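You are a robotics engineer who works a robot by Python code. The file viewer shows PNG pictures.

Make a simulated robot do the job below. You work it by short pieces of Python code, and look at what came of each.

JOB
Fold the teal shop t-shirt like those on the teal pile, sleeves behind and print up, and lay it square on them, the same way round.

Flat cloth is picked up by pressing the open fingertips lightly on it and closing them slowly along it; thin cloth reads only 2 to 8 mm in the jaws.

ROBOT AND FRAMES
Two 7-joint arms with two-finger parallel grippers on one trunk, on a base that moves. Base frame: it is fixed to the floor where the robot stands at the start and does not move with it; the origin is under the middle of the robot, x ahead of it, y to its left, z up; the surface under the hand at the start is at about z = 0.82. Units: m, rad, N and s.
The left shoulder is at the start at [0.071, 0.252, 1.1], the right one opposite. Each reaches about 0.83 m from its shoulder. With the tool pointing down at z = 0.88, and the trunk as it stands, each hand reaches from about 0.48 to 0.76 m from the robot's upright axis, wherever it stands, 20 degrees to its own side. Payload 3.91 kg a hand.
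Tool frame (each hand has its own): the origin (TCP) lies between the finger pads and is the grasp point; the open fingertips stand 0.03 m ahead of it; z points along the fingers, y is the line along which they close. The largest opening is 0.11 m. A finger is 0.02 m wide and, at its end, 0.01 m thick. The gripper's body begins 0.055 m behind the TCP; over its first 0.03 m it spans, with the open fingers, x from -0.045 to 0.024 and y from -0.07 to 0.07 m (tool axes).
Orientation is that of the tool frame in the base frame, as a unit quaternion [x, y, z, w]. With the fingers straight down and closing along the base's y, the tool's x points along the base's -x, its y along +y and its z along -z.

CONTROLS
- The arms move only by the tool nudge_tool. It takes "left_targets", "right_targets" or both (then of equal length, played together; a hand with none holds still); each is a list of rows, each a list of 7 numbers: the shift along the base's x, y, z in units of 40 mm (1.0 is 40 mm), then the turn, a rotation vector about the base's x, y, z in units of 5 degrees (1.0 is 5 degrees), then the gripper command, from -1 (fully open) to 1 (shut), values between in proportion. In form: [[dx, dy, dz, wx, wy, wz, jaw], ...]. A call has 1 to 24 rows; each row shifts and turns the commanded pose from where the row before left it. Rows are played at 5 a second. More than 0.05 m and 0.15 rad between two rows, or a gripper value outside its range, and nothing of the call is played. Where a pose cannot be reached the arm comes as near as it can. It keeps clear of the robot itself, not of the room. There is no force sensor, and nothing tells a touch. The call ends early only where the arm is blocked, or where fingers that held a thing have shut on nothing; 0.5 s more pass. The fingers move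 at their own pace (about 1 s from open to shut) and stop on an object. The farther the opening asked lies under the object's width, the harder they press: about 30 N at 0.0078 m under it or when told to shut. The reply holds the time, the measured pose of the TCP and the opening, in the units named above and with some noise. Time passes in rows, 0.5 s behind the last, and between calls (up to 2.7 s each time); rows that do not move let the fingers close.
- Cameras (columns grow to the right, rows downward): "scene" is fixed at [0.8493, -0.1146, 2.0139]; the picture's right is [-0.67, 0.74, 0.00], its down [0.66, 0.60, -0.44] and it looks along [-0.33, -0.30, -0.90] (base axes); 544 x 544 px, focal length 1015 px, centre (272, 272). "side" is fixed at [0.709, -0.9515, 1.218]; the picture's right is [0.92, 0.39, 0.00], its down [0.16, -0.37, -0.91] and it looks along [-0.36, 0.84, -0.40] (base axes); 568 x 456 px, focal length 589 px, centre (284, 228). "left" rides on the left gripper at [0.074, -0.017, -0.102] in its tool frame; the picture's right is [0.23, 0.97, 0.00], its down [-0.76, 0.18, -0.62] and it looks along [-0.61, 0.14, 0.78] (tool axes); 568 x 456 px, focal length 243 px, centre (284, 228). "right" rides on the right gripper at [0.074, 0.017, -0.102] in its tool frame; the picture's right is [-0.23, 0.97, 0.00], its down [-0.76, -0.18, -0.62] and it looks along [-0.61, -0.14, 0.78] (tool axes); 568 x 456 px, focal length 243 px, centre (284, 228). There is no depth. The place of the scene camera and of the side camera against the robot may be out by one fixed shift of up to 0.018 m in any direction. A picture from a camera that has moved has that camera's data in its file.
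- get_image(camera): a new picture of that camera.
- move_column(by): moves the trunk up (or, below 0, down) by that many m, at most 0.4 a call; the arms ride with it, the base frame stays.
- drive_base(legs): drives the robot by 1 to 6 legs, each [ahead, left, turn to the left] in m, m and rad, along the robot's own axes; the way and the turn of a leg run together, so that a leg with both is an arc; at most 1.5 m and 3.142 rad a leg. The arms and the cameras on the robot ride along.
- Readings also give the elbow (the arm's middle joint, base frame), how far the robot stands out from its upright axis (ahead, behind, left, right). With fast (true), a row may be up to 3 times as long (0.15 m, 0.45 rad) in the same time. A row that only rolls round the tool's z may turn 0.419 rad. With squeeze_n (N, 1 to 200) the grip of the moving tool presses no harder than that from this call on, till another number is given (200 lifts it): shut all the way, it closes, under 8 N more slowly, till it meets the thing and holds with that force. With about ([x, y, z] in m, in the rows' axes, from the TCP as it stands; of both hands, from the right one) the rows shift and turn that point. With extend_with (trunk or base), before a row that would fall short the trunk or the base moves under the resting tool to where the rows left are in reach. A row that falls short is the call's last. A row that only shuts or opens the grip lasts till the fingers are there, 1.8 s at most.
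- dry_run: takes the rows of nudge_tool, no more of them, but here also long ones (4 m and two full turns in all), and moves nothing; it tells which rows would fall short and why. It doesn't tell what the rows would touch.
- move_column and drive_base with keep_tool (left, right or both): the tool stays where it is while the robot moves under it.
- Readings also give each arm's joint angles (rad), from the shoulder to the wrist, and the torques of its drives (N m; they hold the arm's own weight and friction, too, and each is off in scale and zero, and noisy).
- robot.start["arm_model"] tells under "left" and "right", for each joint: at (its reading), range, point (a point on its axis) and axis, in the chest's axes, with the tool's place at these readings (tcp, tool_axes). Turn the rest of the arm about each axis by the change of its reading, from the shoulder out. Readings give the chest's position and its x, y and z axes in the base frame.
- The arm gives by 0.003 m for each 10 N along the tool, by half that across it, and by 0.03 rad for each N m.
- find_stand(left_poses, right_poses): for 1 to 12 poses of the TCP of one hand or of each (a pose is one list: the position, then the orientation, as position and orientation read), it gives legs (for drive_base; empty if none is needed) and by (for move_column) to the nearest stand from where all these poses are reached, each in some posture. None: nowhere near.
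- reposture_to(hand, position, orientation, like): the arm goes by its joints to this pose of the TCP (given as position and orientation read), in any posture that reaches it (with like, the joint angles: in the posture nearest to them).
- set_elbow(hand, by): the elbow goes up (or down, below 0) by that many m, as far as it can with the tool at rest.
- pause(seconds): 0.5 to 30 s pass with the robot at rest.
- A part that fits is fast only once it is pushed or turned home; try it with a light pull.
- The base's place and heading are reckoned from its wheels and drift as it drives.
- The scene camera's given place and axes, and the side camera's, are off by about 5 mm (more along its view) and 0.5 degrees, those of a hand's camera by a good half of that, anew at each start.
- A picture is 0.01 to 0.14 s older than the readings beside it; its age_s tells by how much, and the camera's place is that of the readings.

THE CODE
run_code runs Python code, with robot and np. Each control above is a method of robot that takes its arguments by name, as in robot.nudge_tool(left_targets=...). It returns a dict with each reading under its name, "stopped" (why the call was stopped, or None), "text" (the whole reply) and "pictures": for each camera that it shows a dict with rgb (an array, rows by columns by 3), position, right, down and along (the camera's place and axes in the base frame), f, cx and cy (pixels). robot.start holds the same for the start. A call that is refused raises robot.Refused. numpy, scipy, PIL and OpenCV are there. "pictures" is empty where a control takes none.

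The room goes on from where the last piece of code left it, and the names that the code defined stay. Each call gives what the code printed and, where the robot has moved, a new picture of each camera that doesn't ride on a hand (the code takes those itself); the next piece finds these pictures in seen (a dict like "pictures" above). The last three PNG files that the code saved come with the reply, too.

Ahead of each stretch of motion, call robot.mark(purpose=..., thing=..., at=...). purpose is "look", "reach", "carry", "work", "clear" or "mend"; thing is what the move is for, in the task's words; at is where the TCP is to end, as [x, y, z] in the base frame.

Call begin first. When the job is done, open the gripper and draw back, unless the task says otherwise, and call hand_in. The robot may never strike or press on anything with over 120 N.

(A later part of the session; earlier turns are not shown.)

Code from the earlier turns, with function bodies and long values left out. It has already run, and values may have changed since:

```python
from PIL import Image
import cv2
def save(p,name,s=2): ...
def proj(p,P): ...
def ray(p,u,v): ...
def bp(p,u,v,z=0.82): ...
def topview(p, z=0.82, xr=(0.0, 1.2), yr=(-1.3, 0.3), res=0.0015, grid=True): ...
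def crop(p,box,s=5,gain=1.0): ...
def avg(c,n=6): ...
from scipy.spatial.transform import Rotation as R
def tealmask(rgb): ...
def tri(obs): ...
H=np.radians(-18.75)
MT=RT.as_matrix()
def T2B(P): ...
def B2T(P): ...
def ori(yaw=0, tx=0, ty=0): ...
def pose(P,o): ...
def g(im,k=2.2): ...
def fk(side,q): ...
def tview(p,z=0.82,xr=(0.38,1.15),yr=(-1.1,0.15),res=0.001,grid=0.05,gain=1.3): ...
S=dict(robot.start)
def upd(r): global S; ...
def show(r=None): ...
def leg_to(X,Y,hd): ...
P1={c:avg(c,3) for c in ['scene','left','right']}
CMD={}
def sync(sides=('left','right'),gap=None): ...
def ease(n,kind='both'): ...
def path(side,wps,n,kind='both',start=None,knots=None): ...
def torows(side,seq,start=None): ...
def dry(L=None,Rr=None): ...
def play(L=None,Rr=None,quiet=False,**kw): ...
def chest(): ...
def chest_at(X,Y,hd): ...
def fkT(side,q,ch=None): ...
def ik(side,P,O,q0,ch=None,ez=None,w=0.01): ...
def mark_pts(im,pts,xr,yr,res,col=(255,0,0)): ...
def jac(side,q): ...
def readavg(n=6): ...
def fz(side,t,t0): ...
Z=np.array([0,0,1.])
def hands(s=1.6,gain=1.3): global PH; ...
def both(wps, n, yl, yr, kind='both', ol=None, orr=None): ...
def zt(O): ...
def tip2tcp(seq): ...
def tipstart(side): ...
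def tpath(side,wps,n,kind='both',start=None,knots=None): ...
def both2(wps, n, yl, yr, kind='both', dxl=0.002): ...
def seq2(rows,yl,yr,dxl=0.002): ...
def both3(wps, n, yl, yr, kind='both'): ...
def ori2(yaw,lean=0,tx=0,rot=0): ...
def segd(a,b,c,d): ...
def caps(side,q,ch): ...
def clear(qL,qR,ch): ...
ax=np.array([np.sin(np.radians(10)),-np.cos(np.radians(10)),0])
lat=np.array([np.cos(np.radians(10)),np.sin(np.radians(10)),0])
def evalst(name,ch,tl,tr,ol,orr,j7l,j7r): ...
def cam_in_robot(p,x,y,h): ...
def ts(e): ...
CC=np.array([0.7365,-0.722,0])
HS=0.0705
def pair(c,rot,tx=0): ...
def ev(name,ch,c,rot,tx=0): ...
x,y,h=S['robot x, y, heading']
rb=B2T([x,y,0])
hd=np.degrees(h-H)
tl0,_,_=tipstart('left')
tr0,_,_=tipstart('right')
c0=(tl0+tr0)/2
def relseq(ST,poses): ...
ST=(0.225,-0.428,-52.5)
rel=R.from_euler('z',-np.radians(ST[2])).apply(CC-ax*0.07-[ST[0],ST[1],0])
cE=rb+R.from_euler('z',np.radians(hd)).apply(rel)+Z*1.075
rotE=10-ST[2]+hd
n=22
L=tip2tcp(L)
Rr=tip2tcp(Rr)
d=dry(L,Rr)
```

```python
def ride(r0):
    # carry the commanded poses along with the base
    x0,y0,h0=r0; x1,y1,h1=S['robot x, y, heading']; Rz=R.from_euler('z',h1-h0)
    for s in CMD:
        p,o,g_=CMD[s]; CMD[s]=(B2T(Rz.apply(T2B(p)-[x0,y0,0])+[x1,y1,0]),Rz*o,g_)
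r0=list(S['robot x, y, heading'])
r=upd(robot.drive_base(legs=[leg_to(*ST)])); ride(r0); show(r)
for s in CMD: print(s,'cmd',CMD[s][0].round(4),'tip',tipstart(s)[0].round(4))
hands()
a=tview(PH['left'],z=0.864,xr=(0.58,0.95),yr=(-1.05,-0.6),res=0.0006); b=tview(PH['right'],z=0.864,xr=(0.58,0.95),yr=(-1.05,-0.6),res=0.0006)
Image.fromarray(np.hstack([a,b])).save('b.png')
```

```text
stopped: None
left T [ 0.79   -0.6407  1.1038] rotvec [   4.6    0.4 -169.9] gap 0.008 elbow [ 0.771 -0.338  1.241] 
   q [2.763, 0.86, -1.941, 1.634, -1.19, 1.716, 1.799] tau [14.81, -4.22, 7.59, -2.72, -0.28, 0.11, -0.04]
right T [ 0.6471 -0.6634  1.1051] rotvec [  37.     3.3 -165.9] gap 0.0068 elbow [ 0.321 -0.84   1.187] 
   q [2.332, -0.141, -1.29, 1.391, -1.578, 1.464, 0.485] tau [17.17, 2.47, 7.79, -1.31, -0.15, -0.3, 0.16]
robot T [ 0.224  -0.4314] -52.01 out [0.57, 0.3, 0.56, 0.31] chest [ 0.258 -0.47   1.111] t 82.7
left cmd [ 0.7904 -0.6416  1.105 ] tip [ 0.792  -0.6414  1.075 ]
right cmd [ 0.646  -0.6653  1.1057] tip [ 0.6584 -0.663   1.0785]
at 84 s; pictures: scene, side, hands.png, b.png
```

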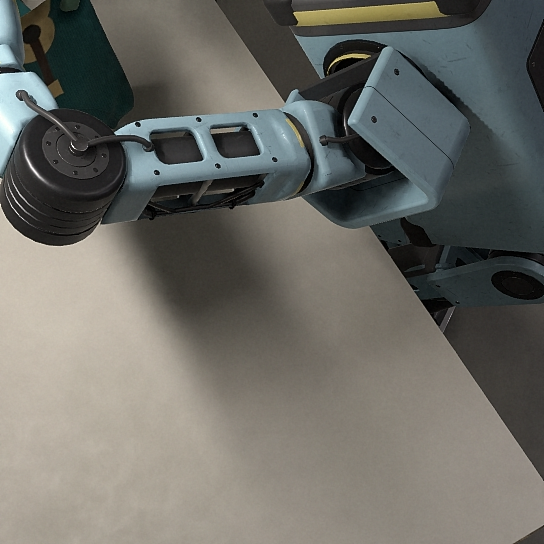

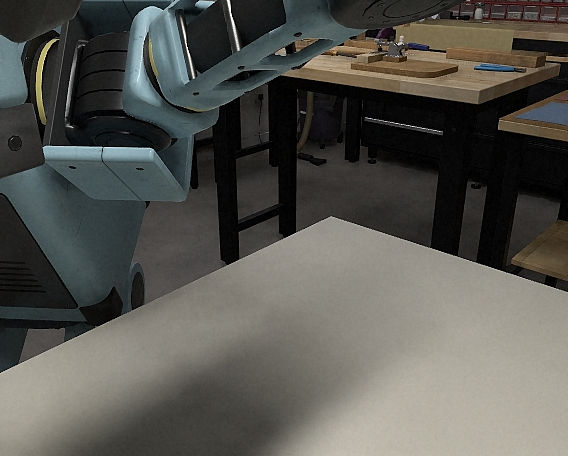

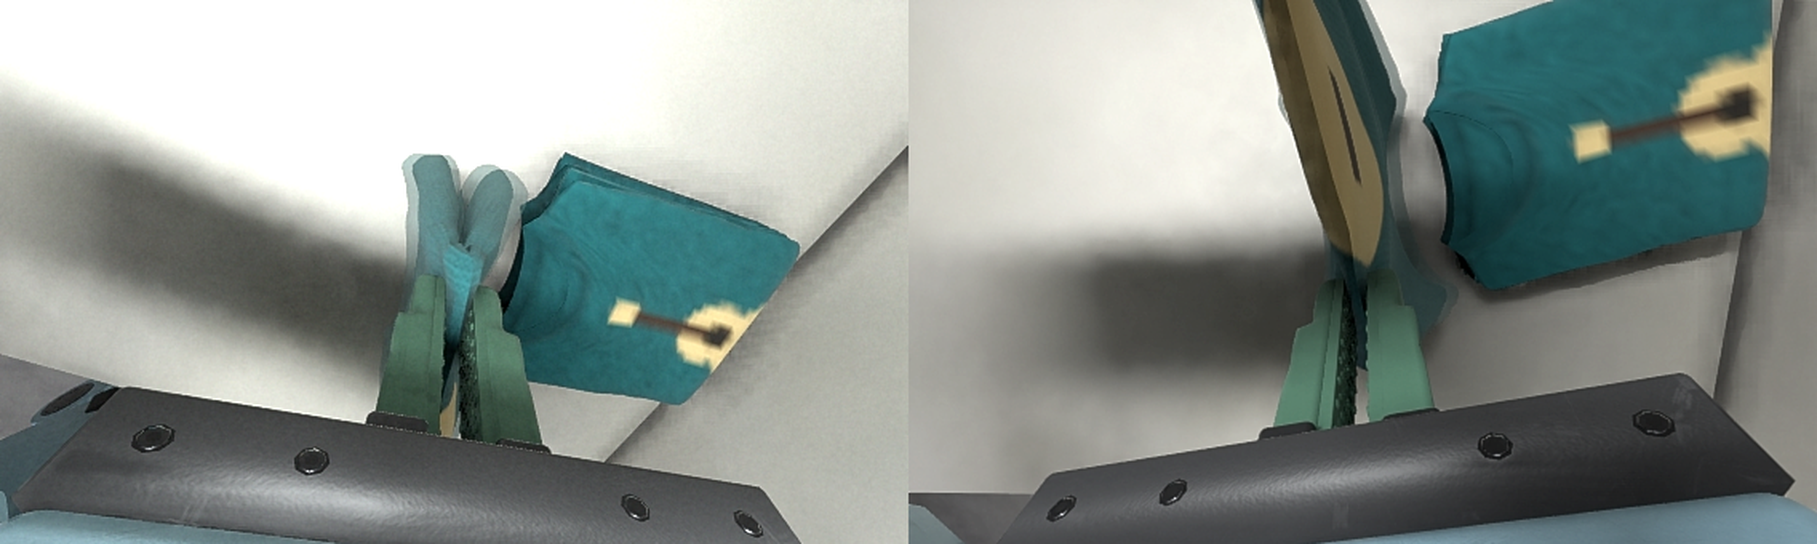

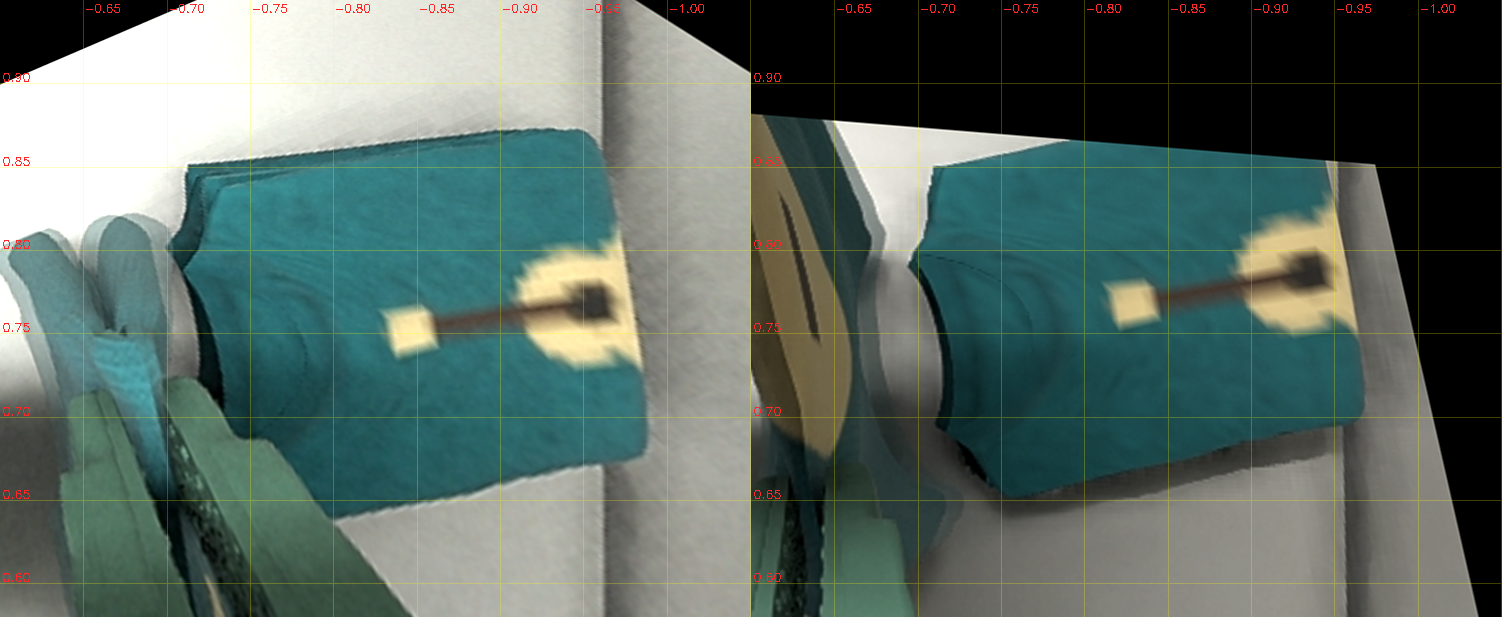

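```python
P5={c:avg(c,6) for c in['left','right']}
def feats(p,box):
    a=p['rgb'].astype(float); u0,v0,u1,v1=box; sub=a[v0:v1,u0:u1]
    m=(sub[...,0]-sub[...,2]>15)&(sub[...,0]>90)
    n,lab,st,cen=cv2.connectedComponentsWithStats(m.astype(np.uint8)); return [(st[i,4],(cen[i]+[u0,v0]).round(2)) for i in range(1,n) if st[i,4]>15]
fl=feats(P5['left'],(370,170,490,250)); fr=feats(P5['right'],(400,10,545,120)); f1=feats(P1['right'],(180,250,260,285)); print(fl,fr,f1)
crop(P5['left'],(240,70,560,300),4,1.4).save('a.png'); crop(P5['right'],(260,0,568,260),4,1.8).save('b.png')
```

```text
[(np.int32(203), array([390.24, 195.5 ])), (np.int32(1078), array([445.73, 208.56]))] [(np.int32(2483), array([514.15,  65.93])), (np.int32(378), array([426.9 ,  87.44]))] [(np.int32(76), array([236.71, 263.17])), (np.int32(204), array([192.1 , 270.47])), (np.int32(49), array([206.55, 274.82]))]
at 85 s; pictures: a.png, b.png
```

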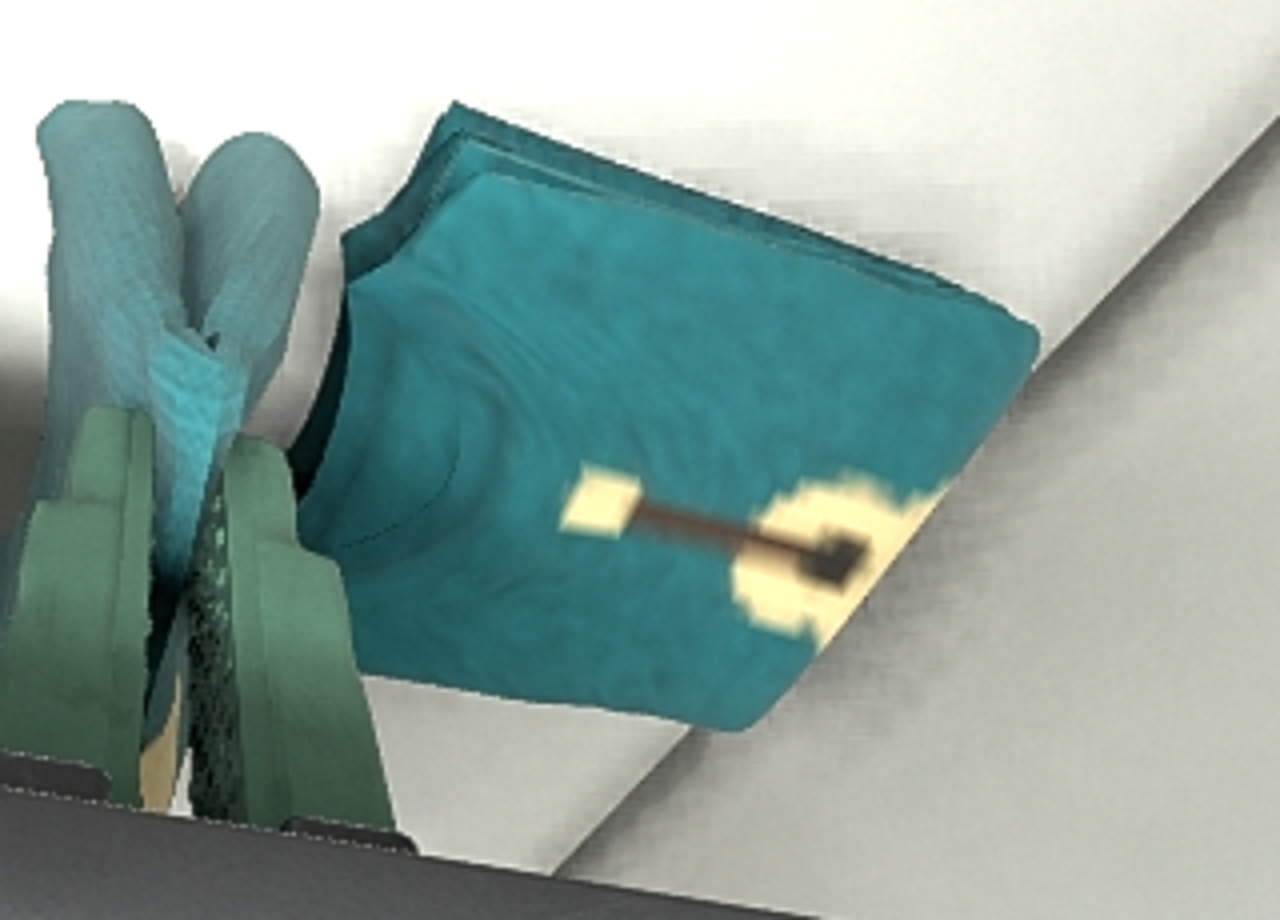

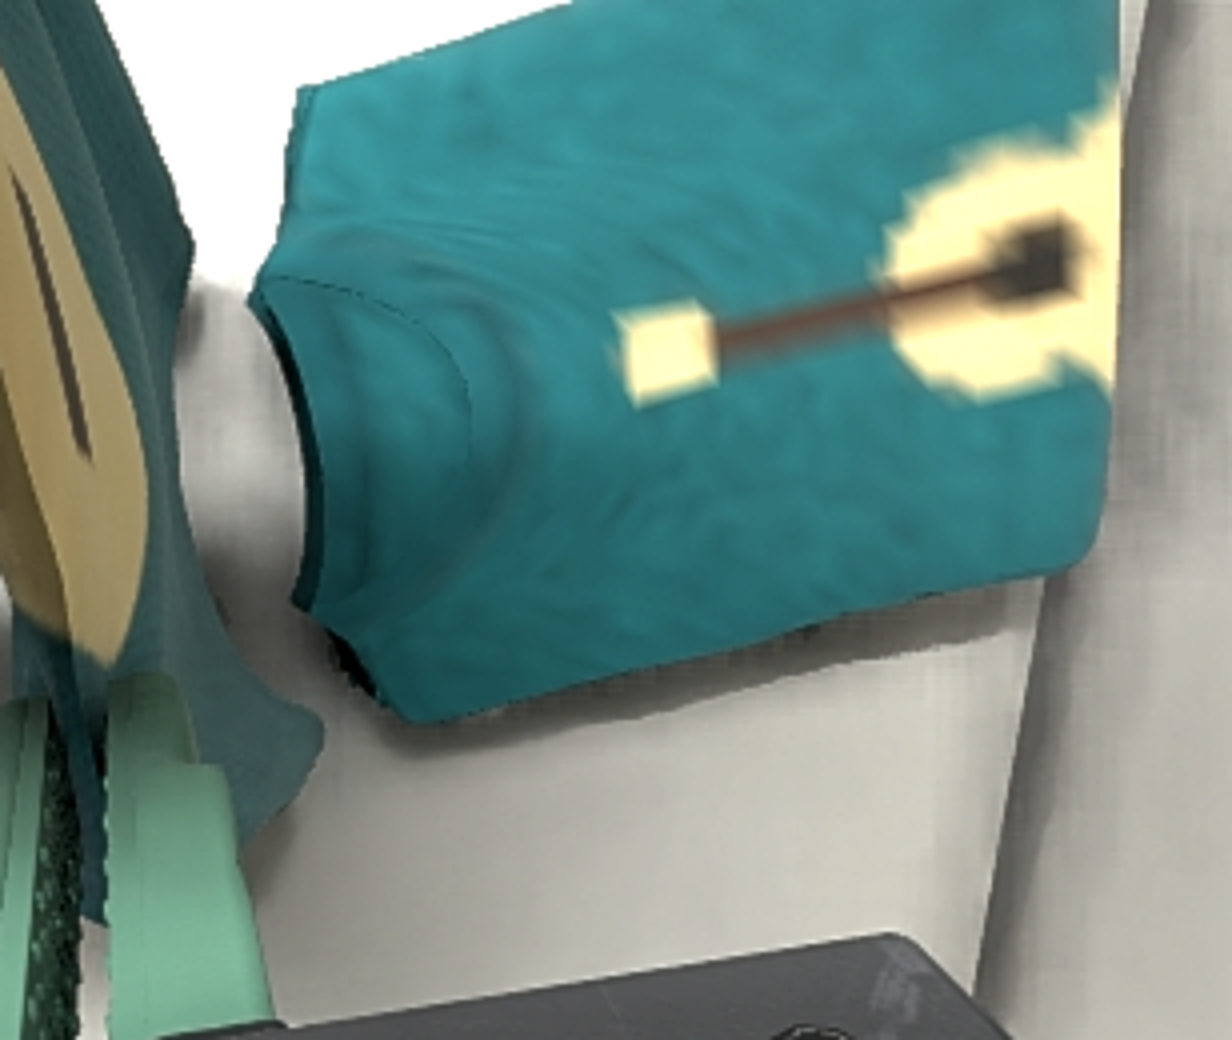

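```python
def Lp(u,v): return (P5['left'],240+u/4-.5,70+v/4-.5)
def Rp(u,v): return (P5['right'],260+u/4-.5,v/4-.5)
for n,o in [('head',[(P5['left'],390.24,195.5),(P5['right'],426.9,87.44)]),('head+old',[(P5['right'],426.9,87.44),(P1['right'],236.71,263.17)]),('head L+old',[(P5['left'],390.24,195.5),(P1['right'],236.71,263.17)]),('hole',[Lp(835,561),Rp(1036,257)]),('far collar',[Lp(348,286),Rp(252,292)]),('far shoulder',[Lp(484,176),Rp(318,92)]),('near fold corner',[Lp(742,730),Rp(1085,560)]),('neck front',[Lp(459,440),Rp(470,410)])]:
    x=tri(o); print(n,B2T(x[0]).round(4),x[1])
for z in (0.82,):
    print('table end L',[B2T(bp(*Lp(u,v),z)).round(4) for u,v in[(1275,118),(1035,370),(688,730),(553,875)]])
    print('table end R',[B2T(bp(*Rp(u,v),z)).round(4) for u,v in[(1146,5),(1044,582),(975,985)]])
for z in (0.87,0.88):
    print(z,'L',{n:B2T(bp(*Lp(u,v),z))[:2].round(4).tolist() for n,(u,v) in dict(head=(603,504),hole=(835,561),farsh=(484,176),farfold=(1038,335),nearfold=(745,728),foldmid=(885,566),nearside=(365,674),farcol=(348,286)).items()})
    print(z,'R',{n:B2T(bp(*Rp(u,v),z))[:2].round(4).tolist() for n,(u,v) in dict(head=(669,352),hole=(1036,257),farsh=(318,92),farside=(570,3),nearfold=(1090,560),foldmid=(1119,240),nearsh=(420,724),farcol=(252,292),nearcol=(310,610)).items()})
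for c in P5: print(c,B2T(P5[c]['position']).round(3))
```

```text
head [ 0.7614 -0.8191  0.8985] [array([-2.9, -0.5]), array([ 3.9, -2.1])]
head+old [ 0.771  -0.8384  0.8539] [array([ 3.6, -0.2]), array([ 1.9, -0.7])]
head L+old [ 0.7552 -0.8368  0.8733] [array([-1.9, -0.9]), array([-1.4,  0.9])]
hole [ 0.7778 -0.9092  0.9053] [array([-2.8, -0.7]), array([ 4.6, -2.4])]
far collar [ 0.7896 -0.6994  0.8831] [array([-3.9, -0.2]), array([ 3.9, -2.4])]
far shoulder [ 0.8361 -0.7173  0.8957] [array([-4.7, -0.1]), array([ 4.5, -3.5])]
near fold corner [ 0.6981 -0.9389  0.9028] [array([-2.1, -0.7]), array([ 4. , -1.4])]
neck front [ 0.7545 -0.7699  0.8718] [array([-2.7, -0.3]), array([ 3.2, -1.8])]
table end L [array([ 0.964 , -1.0043,  0.82  ]), array([ 0.862 , -1.0053,  0.82  ]), array([ 0.6453, -1.0053,  0.82  ]), array([ 0.5201, -1.008 ,  0.82  ])]
table end R [array([ 0.8739, -0.9849,  0.82  ]), array([ 0.6957, -0.9883,  0.82  ]), array([ 0.5396, -0.9922,  0.82  ])]
0.87 L {'head': [0.7541, -0.8429], 'hole': [0.7698, -0.9488], 'farsh': [0.837, -0.7317], 'farfold': [0.8706, -0.9447], 'nearfold': [0.6833, -0.9791], 'foldmid': [0.7761, -0.9701], 'nearside': [0.6426, -0.7979], 'farcol': [0.789, -0.708]}
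0.87 R {'head': [0.7668, -0.8268], 'hole': [0.787, -0.93], 'farsh': [0.8455, -0.7151], 'farside': [0.8626, -0.7885], 'nearfold': [0.6992, -0.9624], 'foldmid': [0.7901, -0.9522], 'nearsh': [0.6522, -0.7556], 'farcol': [0.7916, -0.6954], 'nearcol': [0.692, -0.7164]}
0.88 L {'head': [0.757, -0.8361], 'hole': [0.7723, -0.939], 'farsh': [0.8375, -0.7282], 'farfold': [0.8701, -0.9349], 'nearfold': [0.6883, -0.9684], 'foldmid': [0.7784, -0.9596], 'nearside': [0.6488, -0.7924], 'farcol': [0.7909, -0.7052]}
0.88 R {'head': [0.7642, -0.8226], 'hole': [0.7838, -0.923], 'farsh': [0.8407, -0.714], 'farside': [0.8574, -0.7853], 'nearfold': [0.6984, -0.9545], 'foldmid': [0.7868, -0.9445], 'nearsh': [0.6527, -0.7534], 'farcol': [0.7883, -0.6949], 'nearcol': [0.6915, -0.7153]}
left [ 0.854 -0.612  1.211]
right [ 0.673 -0.676  1.229]
at 85 s; pictures: none, as the robot has not moved
```

```python
def AL(a,l,z): return ax*a+lat*l+Z*z
def al(P): return np.array([P@ax,P@lat,P[2]])
tl0,ol0,_=tipstart('left'); tr0,or0,_=tipstart('right'); print(al(tl0),al(tr0))
DA=(al(tl0)[0]-al(tr0)[0])/2
def lay(wps,n,kind='both',rot=10.3):
    # wps: (a,l,z,tx,gap)
    L=tpath('left',[(AL(w[0]+DA,w[1]+HS,w[2]),ori2(180,3,w[3],rot),w[4]) for w in wps],n,kind)
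    Rr=tpath('right',[(AL(w[0]-DA,w[1]-HS,w[2]+0.0035),ori2(180,25,w[3],rot),w[4]) for w in wps],n,kind)
    return L,Rr
L,Rr=lay([(0.835,0.605,1.072,0,0),(0.89,0.605,1.052,0,0),(0.95,0.605,1.017,-3,0),(0.975,0.605,0.998,-7,0)],20)
d=dry(L,Rr)
def pview(z=0.88,res=0.0006,name='b.png'):
    a=tview(PH['left'],z=z,xr=(0.58,0.95),yr=(-1.05,-0.6),res=res); b=tview(PH['right'],z=z,xr=(0.58,0.95),yr=(-1.05,-0.6),res=res)
    Image.fromarray(np.hstack([a,b])).save(name)
if 'every row' in d['text']:
    robot.mark(purpose='carry',thing='teal shop t-shirt, onto the teal pile',at=T2B(AL(1.04,0.523,0.95)).tolist())
    r=play(L,Rr); hands(); pview()
    sc=avg('scene',2); crop(sc,(0,0,200,200),4,1.8).save('a.png')
```

```text
[0.76914381 0.66856684 1.075     ] [0.76728836 0.53330635 1.0785    ]
left_targets 20 max step 0.016 max turn 0.022
right_targets 20 max step 0.016 max turn 0.022
every row is in reach
stopped: None
left T [ 0.8309 -0.8394  1.0267] rotvec [   5.3   -9.9 -169.6] gap 0.008 elbow [ 0.723 -0.525  1.189] 
   q [2.396, 0.332, -1.888, 0.81, -1.262, 1.497, 1.525] tau [21.22, 0.73, 4.74, -3.04, -0.72, -0.15, -0.07]
right T [ 0.6836 -0.8628  1.0279] rotvec [  37.7   -6.8 -164.3] gap 0.0068 elbow [ 0.298 -0.879  1.137] 
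   q [2.182, -0.012, -1.388, 1.063, -1.689, 1.332, -0.026] tau [20.51, 1.55, 6.45, -0.4, -0.31, 0.04, 0.09]
robot T [ 0.224  -0.4315] -52.01 out [0.75, 0.3, 0.41, 0.31] chest [ 0.258 -0.47   1.111] t 89.4
left err mm [-1.6  1.1 -1. ] deg [ 0.1  0.  -0.5]
right err mm [ 1.2  2.6 -0.6] deg [-0.  -0.3 -0.3]
at 92 s; pictures: scene, side, hands.png, b.png, a.png
```

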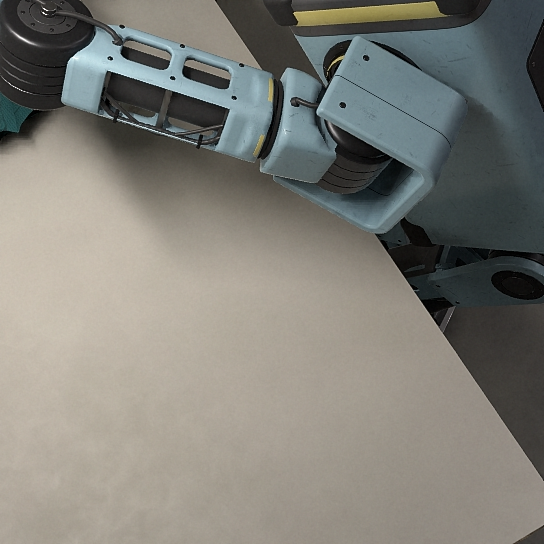

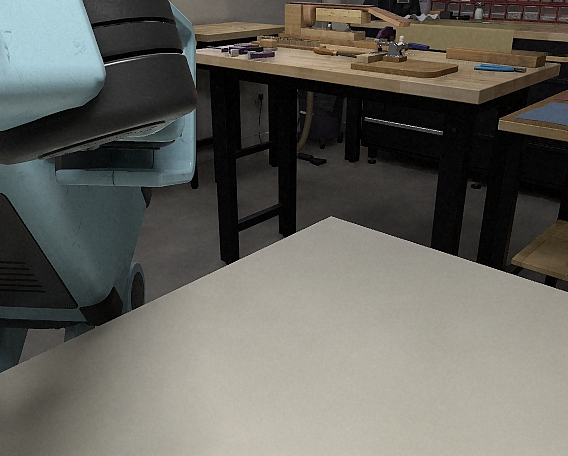

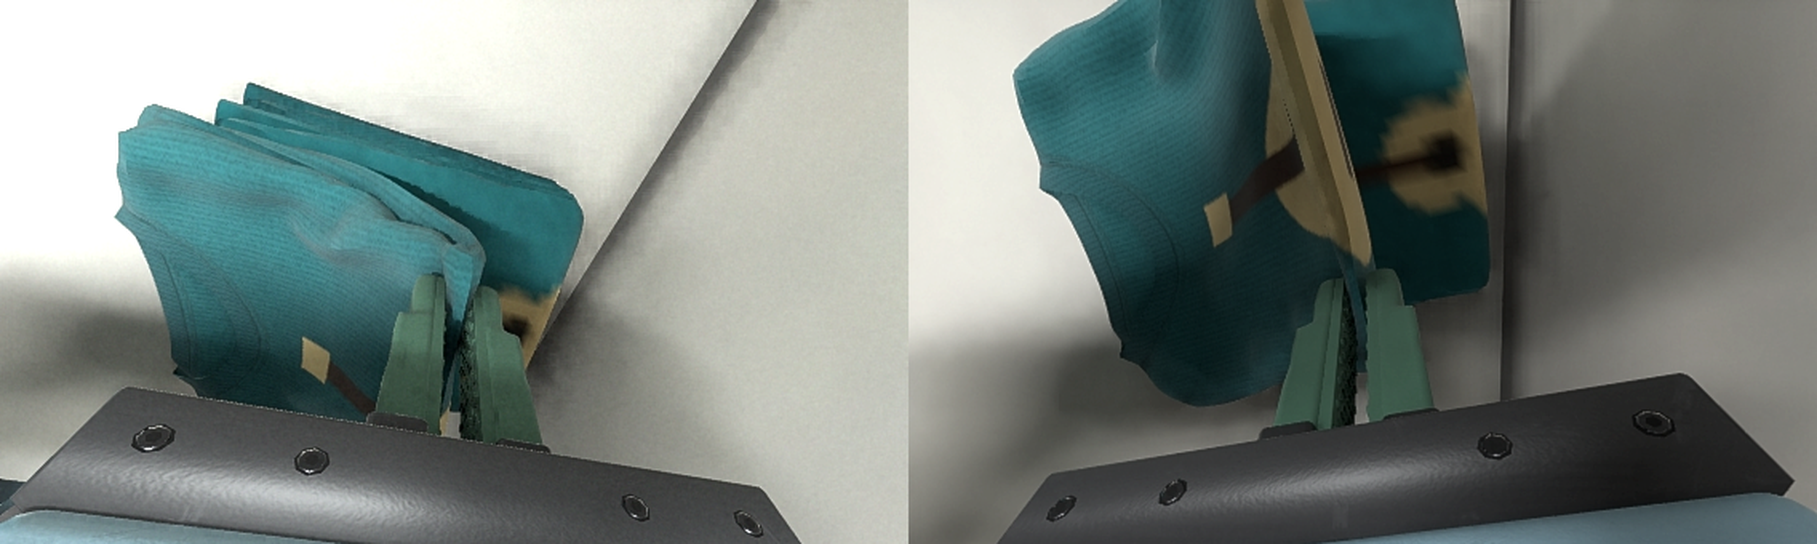

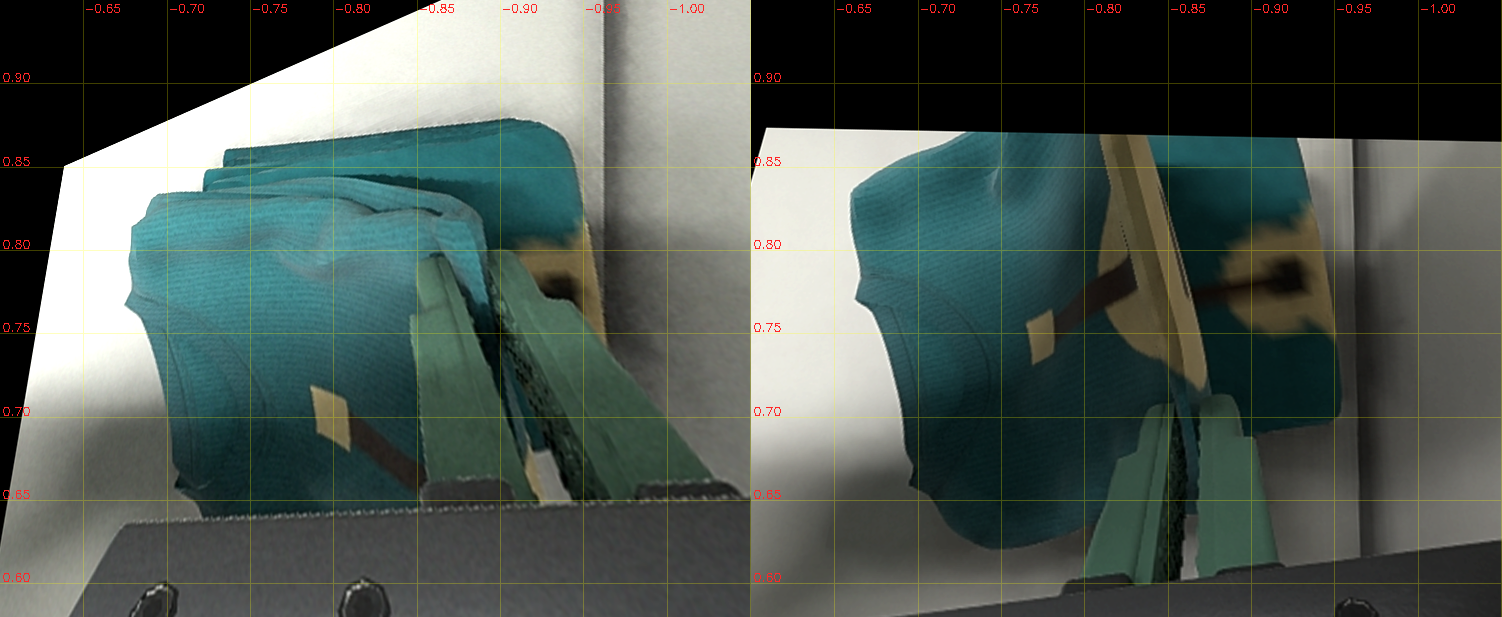

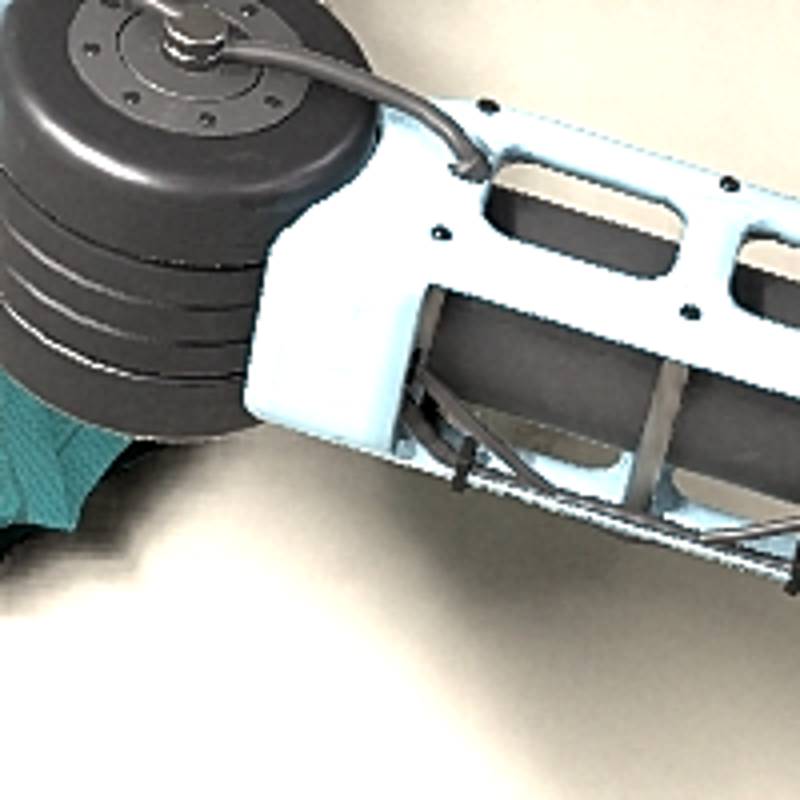

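```python
P6={c:avg(c,4) for c in['left','right']}
crop(P6['left'],(40,0,500,300),3,1.4).save('a.png'); crop(P6['right'],(40,0,460,280),3,2.4).save('b.png')
def edge_pts(p,rows,u0,u1):
    a=p['rgb'].astype(float).mean(2); out=[]
    for v in rows:
        s=cv2.GaussianBlur(a,(0,0),0.7)[v,u0(v):u1(v)]; i=np.argmin(np.diff(s)); out.append((u0(v)+i+0.5,v))
    return out
eL=edge_pts(P6['left'],[5,40,80,120,160],lambda v:int(472-0.64*v-15),lambda v:int(472-0.64*v+15)); print([B2T(bp(P6['left'],u,v,0.82))[:2].round(4).tolist() for u,v in eL])
eR=edge_pts(P6['right'],[5,40,80,200,240],lambda v:366,lambda v:390); print(eR,[B2T(bp(P6['right'],u,v,0.82))[:2].round(4).tolist() for u,v in eR])
for c in P6: print(c,B2T(P6[c]['position']).round(3))
```

```text
[[1.0128, -1.0012], [0.9819, -1.0013], [0.9409, -1.0005], [0.8933, -1.0008], [0.8368, -1.0012]]
[(np.float64(375.5), 5), (np.float64(374.5), 40), (np.float64(373.5), 80), (np.float64(370.5), 200), (np.float64(369.5), 240)] [[0.8967, -0.9822], [0.8609, -0.9828], [0.8174, -0.9837], [0.6683, -0.9866], [0.6111, -0.9878]]
left [ 0.893 -0.799  1.131]
right [ 0.707 -0.861  1.152]
at 93 s; pictures: a.png, b.png
```

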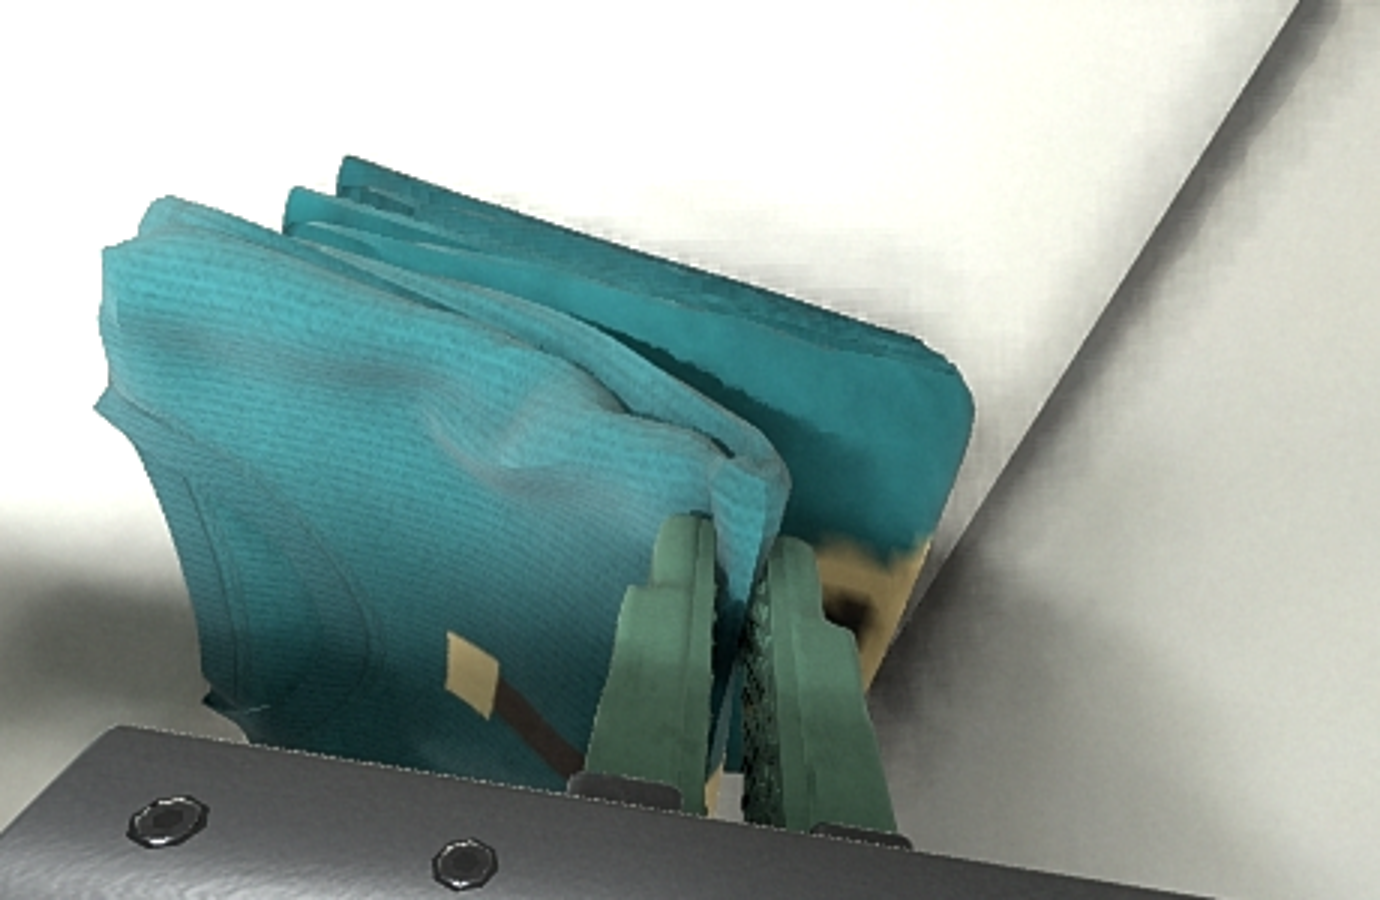

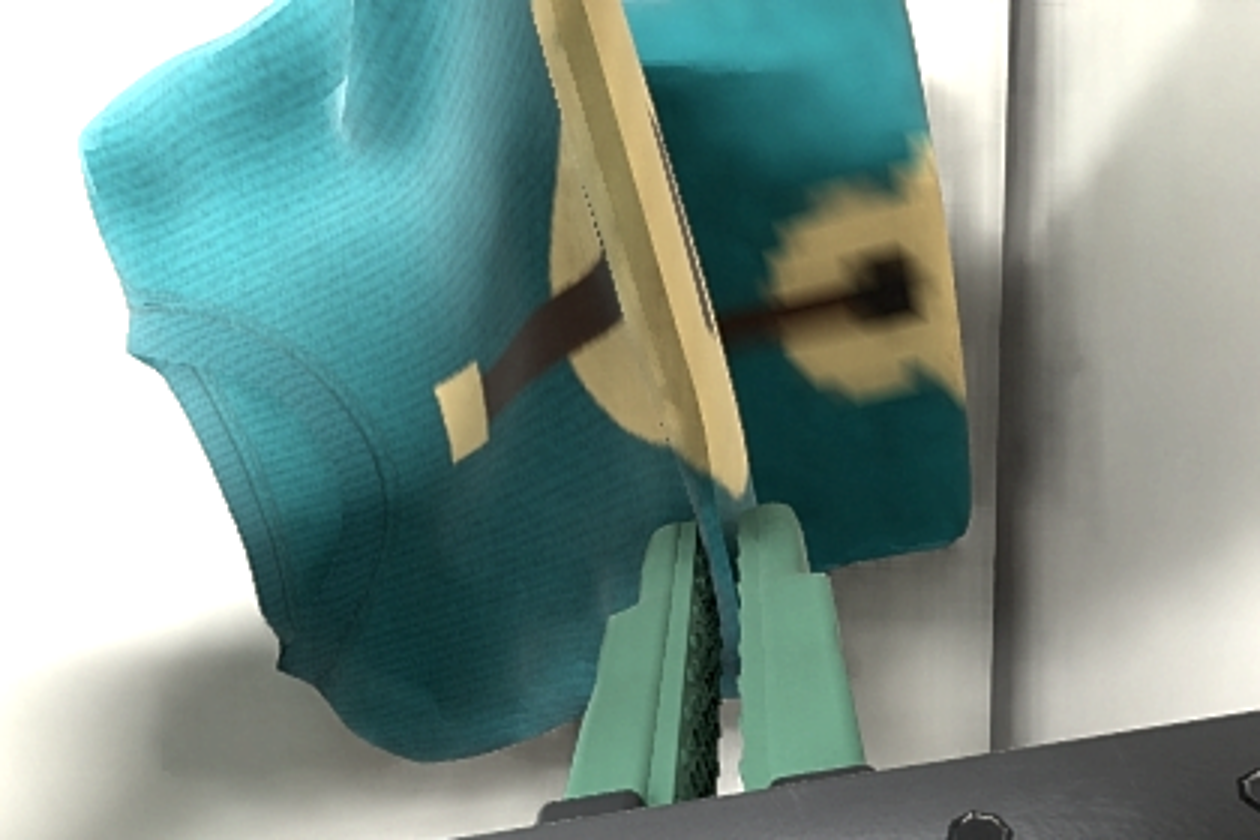

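```python
def L6(u,v): return (P6['left'],40+u/3-.5,v/3-.5)
def R6(u,v): return (P6['right'],40+u/3-.5,v/3-.5)
for n,o in [('hole R',[Rp(1036,257),R6(884,287)]),('hole L',[Lp(835,561),L6(843,615)]),('near fold R',[Rp(1085,560),R6(962,537)]),('far fold L',[Lp(1038,335),L6(965,385)]),('bottom hem corner L',[Lp(455,101),L6(345,156)]),('top hem corner L',[Lp(466,140),L6(293,187)]),('top shoulder L',[Lp(484,176),L6(300,224)]),
            ('my far collar',[L6(95,407),R6(128,350)]),('my near collar',[L6(205,700),R6(279,667)]),('my head',[L6(472,675),R6(463,412)])]:
    x=tri(o); P=B2T(x[0]); print(n,P.round(4),'a,l',al(P)[:2].round(4),x[1])
for z in(0.87,0.88):
    print(z,'R fold',[al(B2T(bp(*R6(u,v),z)))[:2].round(4).tolist() for u,v in[(908,0),(950,270),(970,480)]],'near side',[al(B2T(bp(*R6(u,v),z)))[:2].round(4).tolist() for u,v in[(815,571),(945,545)]])
    print(z,'L fold',[al(B2T(bp(*L6(u,v),z)))[:2].round(4).tolist() for u,v in[(972,430),(930,540),(872,685)]],'far side',[al(B2T(bp(*L6(u,v),z)))[:2].round(4).tolist() for u,v in[(400,245),(700,305),(930,362)]])
box=np.array([[x_,y_,z_] for x_ in(-0.045,0.024) for y_ in(-0.07,0.07) for z_ in(-0.055,-0.085)]+[[x_,y_,0.03] for x_ in(-0.01,0.01) for y_ in(-0.028,0.028)]+[[x_,y_,-0.05] for x_ in(-0.012,0.012) for y_ in(-0.04,0.04)])
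for a_,tx in[(1.04,-15),(1.04,-20),(1.04,-25),(1.045,-25),(1.05,-30)]:
    out=[]
    for sgn,lean in[(1,3),(-1,25)]:
        o=ori2(180,lean,tx,10.3); tp=AL(a_,0.605+sgn*HS,0.92); M=MT.T@o.as_matrix(); pts=tp-0.03*M[:,2]+box@M.T
        out.append((pts[:8,1].min().round(4),pts[8:,1].min().round(4),(tp-0.22*M[:,2])[1].round(3)))
    print(a_,tx,np.array(out).tolist())
```

```text
hole R [ 0.7832 -0.9208  0.8832] a,l [1.0428 0.6114] [array([ 0.1, -0.4]), array([0. , 0.4])]
hole L [ 0.7753 -0.9334  0.8834] a,l [1.0538 0.6014] [array([ 0. , -1.5]), array([0.2, 1.9])]
near fold R [ 0.6989 -0.9506  0.8828] a,l [1.0575 0.5233] [array([-0.1, -0.6]), array([0.1, 0.6])]
far fold L [ 0.8716 -0.9276  0.8866] a,l [1.0649 0.6972] [array([ 0.7, -1.5]), array([-0.4,  2. ])]
bottom hem corner L [ 0.8525 -0.7225  0.8306] a,l [0.8596 0.7141] [array([ 0.3, -0.9]), array([0.1, 1.4])]
top hem corner L [ 0.8448 -0.7203  0.8695] a,l [0.8561 0.7069] [array([ 0.3, -1. ]), array([0.2, 1.7])]
top shoulder L [ 0.839  -0.7267  0.8831] a,l [0.8614 0.7   ] [array([ 0.4, -1.2]), array([0.2, 2. ])]
my far collar [ 0.77   -0.6745  0.889 ] a,l [0.798  0.6412] [array([-5.9,  0.5]), array([ 5. , -0.7])]
my near collar [ 0.6628 -0.7038  0.8874] a,l [0.8082 0.5305] [array([-3.6,  1. ]), array([ 3.5, -1.2])]
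my head [ 0.7411 -0.7952  0.9348] a,l [0.9118 0.5918] [array([-4.1,  0.7]), array([ 4.3, -1.4])]
0.87 R fold [[1.0681, 0.6986], [1.0702, 0.6157], [1.0675, 0.5431]] near side [[1.0042, 0.5219], [1.0548, 0.5212]]
0.87 L fold [[1.0823, 0.6818], [1.0838, 0.6366], [1.0849, 0.5618]] far side [[0.8838, 0.6998], [0.9741, 0.7023], [1.0569, 0.7011]]
0.88 R fold [[1.0646, 0.6932], [1.0667, 0.6133], [1.064, 0.5432]] near side [[1.003, 0.5228], [1.0518, 0.5222]]
0.88 L fold [[1.0769, 0.6841], [1.0783, 0.6406], [1.0794, 0.5687]] far side [[0.886, 0.7014], [0.9728, 0.7038], [1.0524, 0.7026]]
1.04 -15 [[-0.9612, -0.9354, -0.853], [-0.9969, -0.9607, -0.897]]
1.04 -20 [[-0.9527, -0.9347, -0.835], [-0.9903, -0.9603, -0.881]]
1.04 -25 [[-0.9438, -0.9339, -0.818], [-0.9834, -0.9597, -0.865]]
1.045 -25 [[-0.9488, -0.9388, -0.823], [-0.9883, -0.9647, -0.87]]
1.05 -30 [[-0.9446, -0.9426, -0.811], [-0.9861, -0.9688, -0.86]]
at 93 s; pictures: none, as the robot has not moved
```

```python
DA=0.0055
L,Rr=lay([(1.01,0.608,0.968,-16,0),(1.042,0.609,0.93,-25,0)],14)
d=dry(L,Rr)
for s,seq,q0 in(('left',L,S['left_joint angles']),('right',Rr,S['right_joint angles'])):
    q,e,a_,pts=ik(s,seq[-1][0],seq[-1][1],np.array(q0)); print(s,q.round(2),e,pts[3].round(3),pts[5].round(3))
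if 'every row' in d['text']:
    r=play(L,Rr); hands(gain=1.6); pview(0.9)
    sc=avg('scene',2); crop(sc,(0,0,200,200),4,1.8).save('a.png')
```

```text
left_targets 14 max step 0.009 max turn 0.031
right_targets 14 max step 0.009 max turn 0.032
every row is in reach
left [ 2.25  0.35 -1.86  0.83 -1.35  1.06  1.57] 1.402451251998836e-06 [ 0.732 -0.53   1.143] [ 0.823 -0.824  1.129]
right [ 2.11  0.   -1.57  1.09 -1.98  1.14 -0.01] 9.719970095361424e-07 [ 0.296 -0.884  1.109] [ 0.604 -0.861  1.114]
stopped: None
left T [ 0.8452 -0.9002  0.9557] rotvec [   7.7  -35.9 -166. ] gap 0.0078 elbow [ 0.732 -0.529  1.146] 
   q [2.264, 0.347, -1.899, 0.845, -1.316, 1.051, 1.559] tau [22.43, 1.79, 5.31, -4.21, -0.62, -0.44, -0.04]
right T [ 0.6977 -0.9152  0.9577] rotvec [  38.8  -31.7 -157. ] gap 0.0066 elbow [ 0.297 -0.883  1.109] 
   q [2.115, 0.002, -1.569, 1.091, -1.981, 1.14, -0.007] tau [20.91, 2.07, 6.62, -0.59, -0.53, 0.11, 0.11]
robot T [ 0.224  -0.4315] -52.01 out [0.79, 0.3, 0.41, 0.31] chest [ 0.258 -0.47   1.11 ] t 96.5
left err mm [-2.1  1.2 -1.5] deg [ 0.3 -0.2 -0.7]
right err mm [ 1.9  3.  -0.4] deg [-0.  -0.4  0.2]
at 98 s; pictures: scene, side, hands.png, b.png, a.png
```

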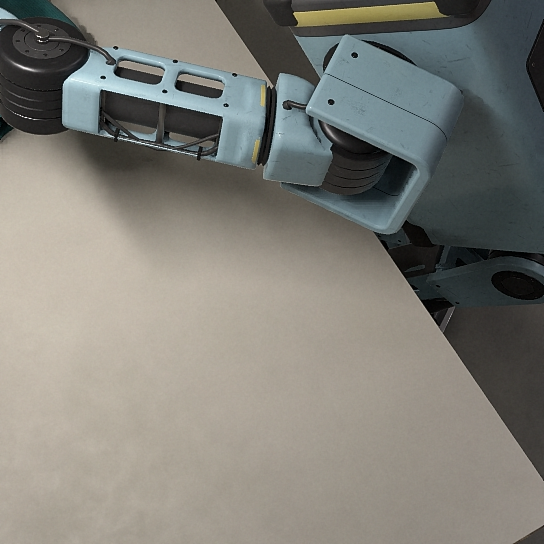

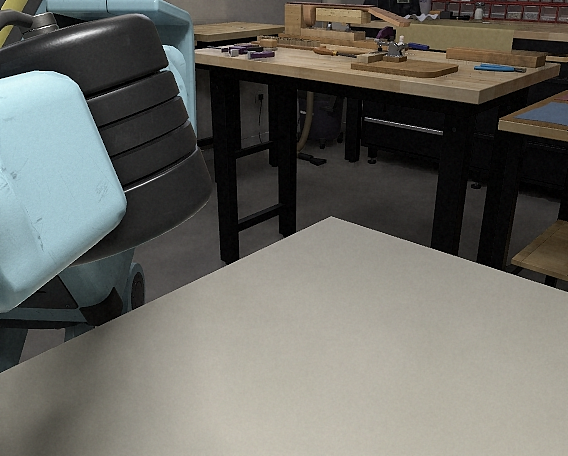

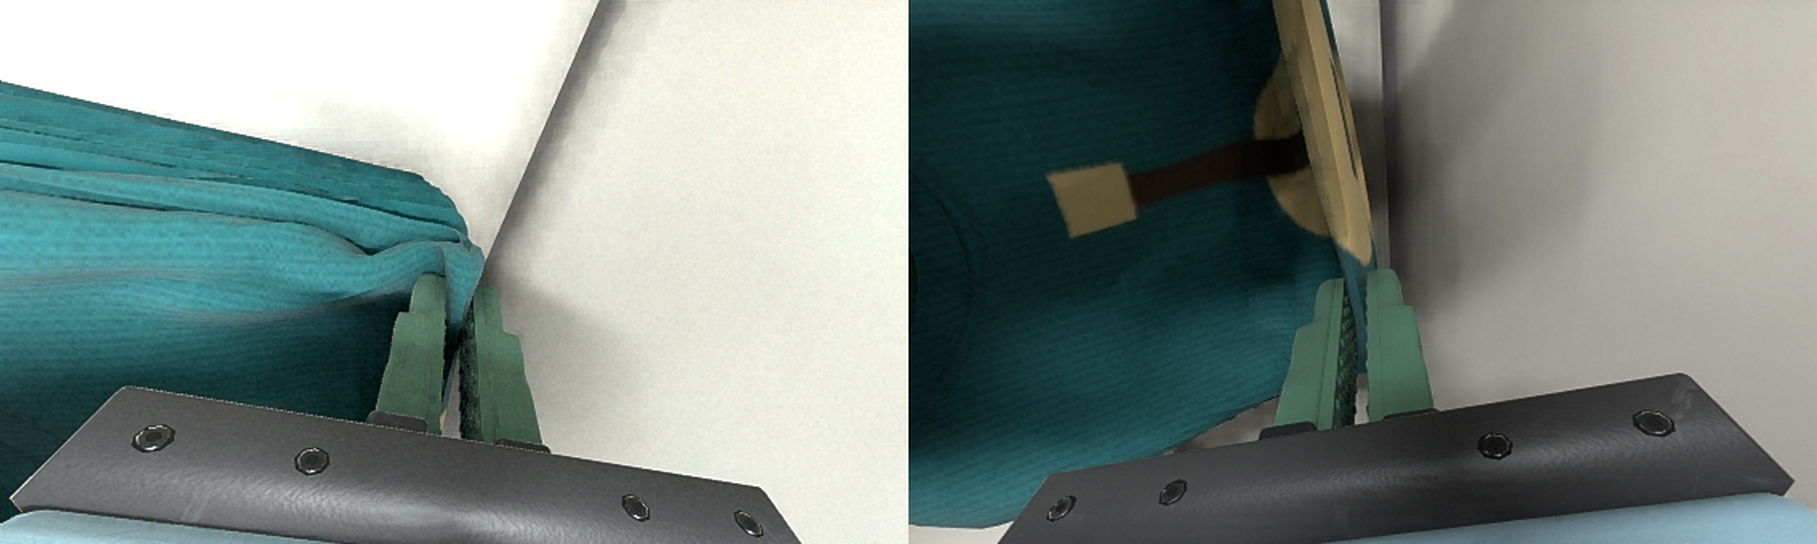

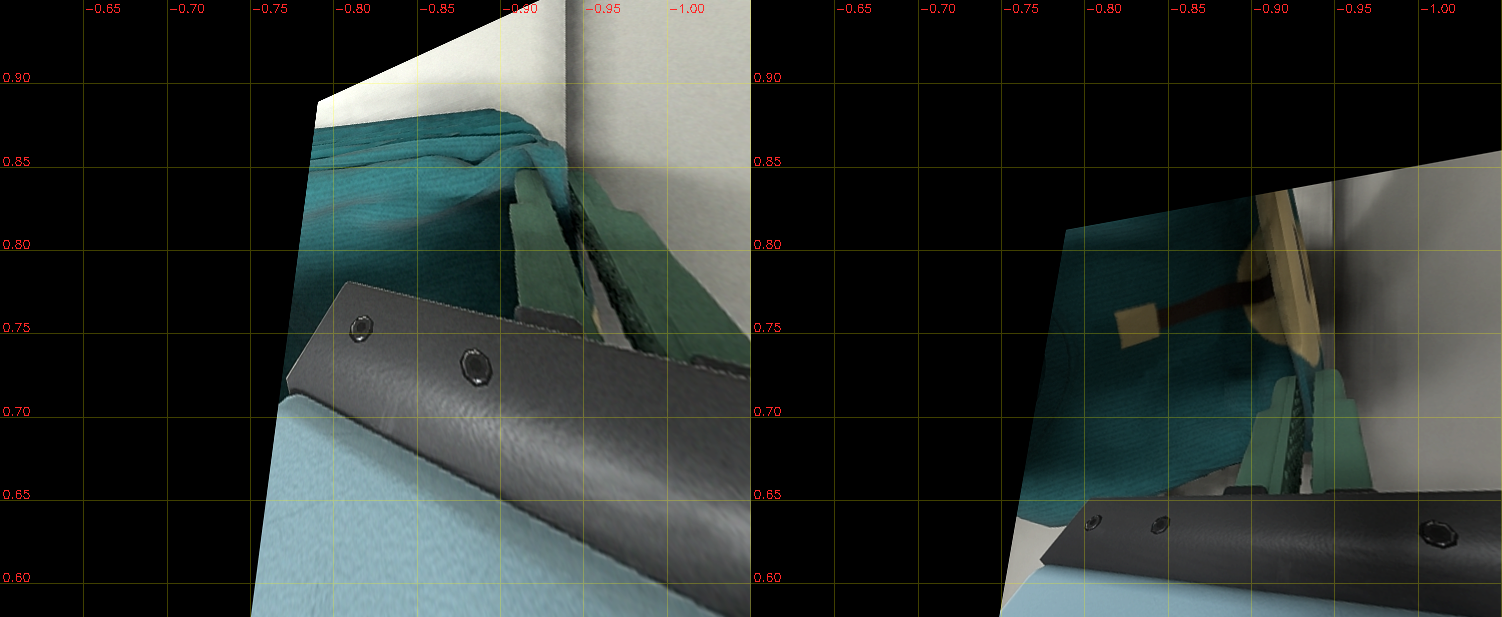

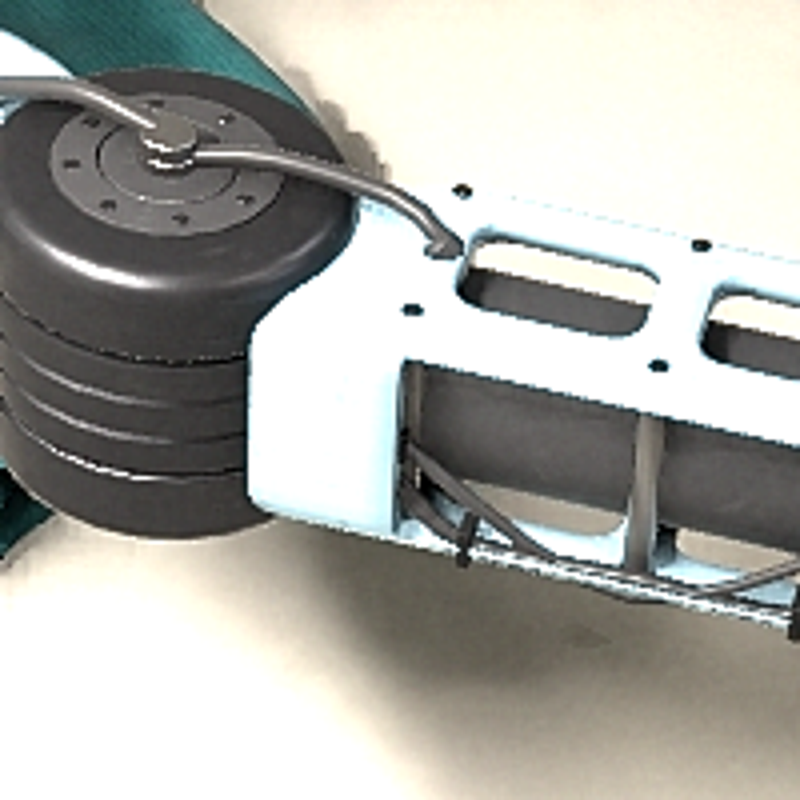

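```python
def lay_rows(rows,rot=10.3):
    L=tip2tcp([(AL(w[0]+DA,w[1]+HS,w[2]),ori2(180,3,w[3],rot),w[4]) for w in rows]); Rr=tip2tcp([(AL(w[0]-DA,w[1]-HS,w[2]+0.0035),ori2(180,25,w[3],rot),w[4]) for w in rows]); return L,Rr
L,Rr=lay_rows([(1.042,0.611,0.928,-25,0),(1.042,0.613,0.926,-25,0),(1.043,0.613,0.926,-25.5,0.016),(1.044,0.613,0.927,-26,0.026),(1.046,0.613,0.929,-27,0.034),(1.048,0.613,0.932,-28,0.034)])
d=dry(L,Rr)
if 'every row' in d['text']:
    robot.mark(purpose='clear',thing='teal shop t-shirt, on the pile',at=T2B(Rr[-1][0]).tolist())
    r=play(L,Rr); hands(gain=1.7)
```

```text
left_targets 6 max step 0.003 max turn 0.017
right_targets 6 max step 0.003 max turn 0.017
every row is in reach
stopped: None
left T [ 0.8516 -0.904   0.9577] rotvec [   8.3  -40.6 -164.6] gap 0.034 elbow [ 0.736 -0.524  1.145] 
   q [2.26, 0.368, -1.892, 0.864, -1.332, 0.991, 1.573] tau [22.78, -0.18, 5.92, -1.91, -0.14, -0.34, -0.07]
right T [ 0.7022 -0.9193  0.9594] rotvec [  38.2  -35.9 -155.7] gap 0.0342 elbow [ 0.301 -0.879  1.111] 
   q [2.124, -0.016, -1.59, 1.073, -2.019, 1.133, -0.002] tau [21.22, -0.1, 7.0, -0.13, -0.44, -0.4, 0.16]
robot T [ 0.224  -0.4315] -52.01 out [0.8, 0.3, 0.42, 0.31] chest [ 0.258 -0.47   1.11 ] t 103.2
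left err mm [-0.4  1.2 -0.8] deg [ 0.  -0.3 -0.4]
right err mm [ 1.6  2.9 -0.1] deg [ 0.  0. -0.]
at 104 s; pictures: scene, side, hands.png
```

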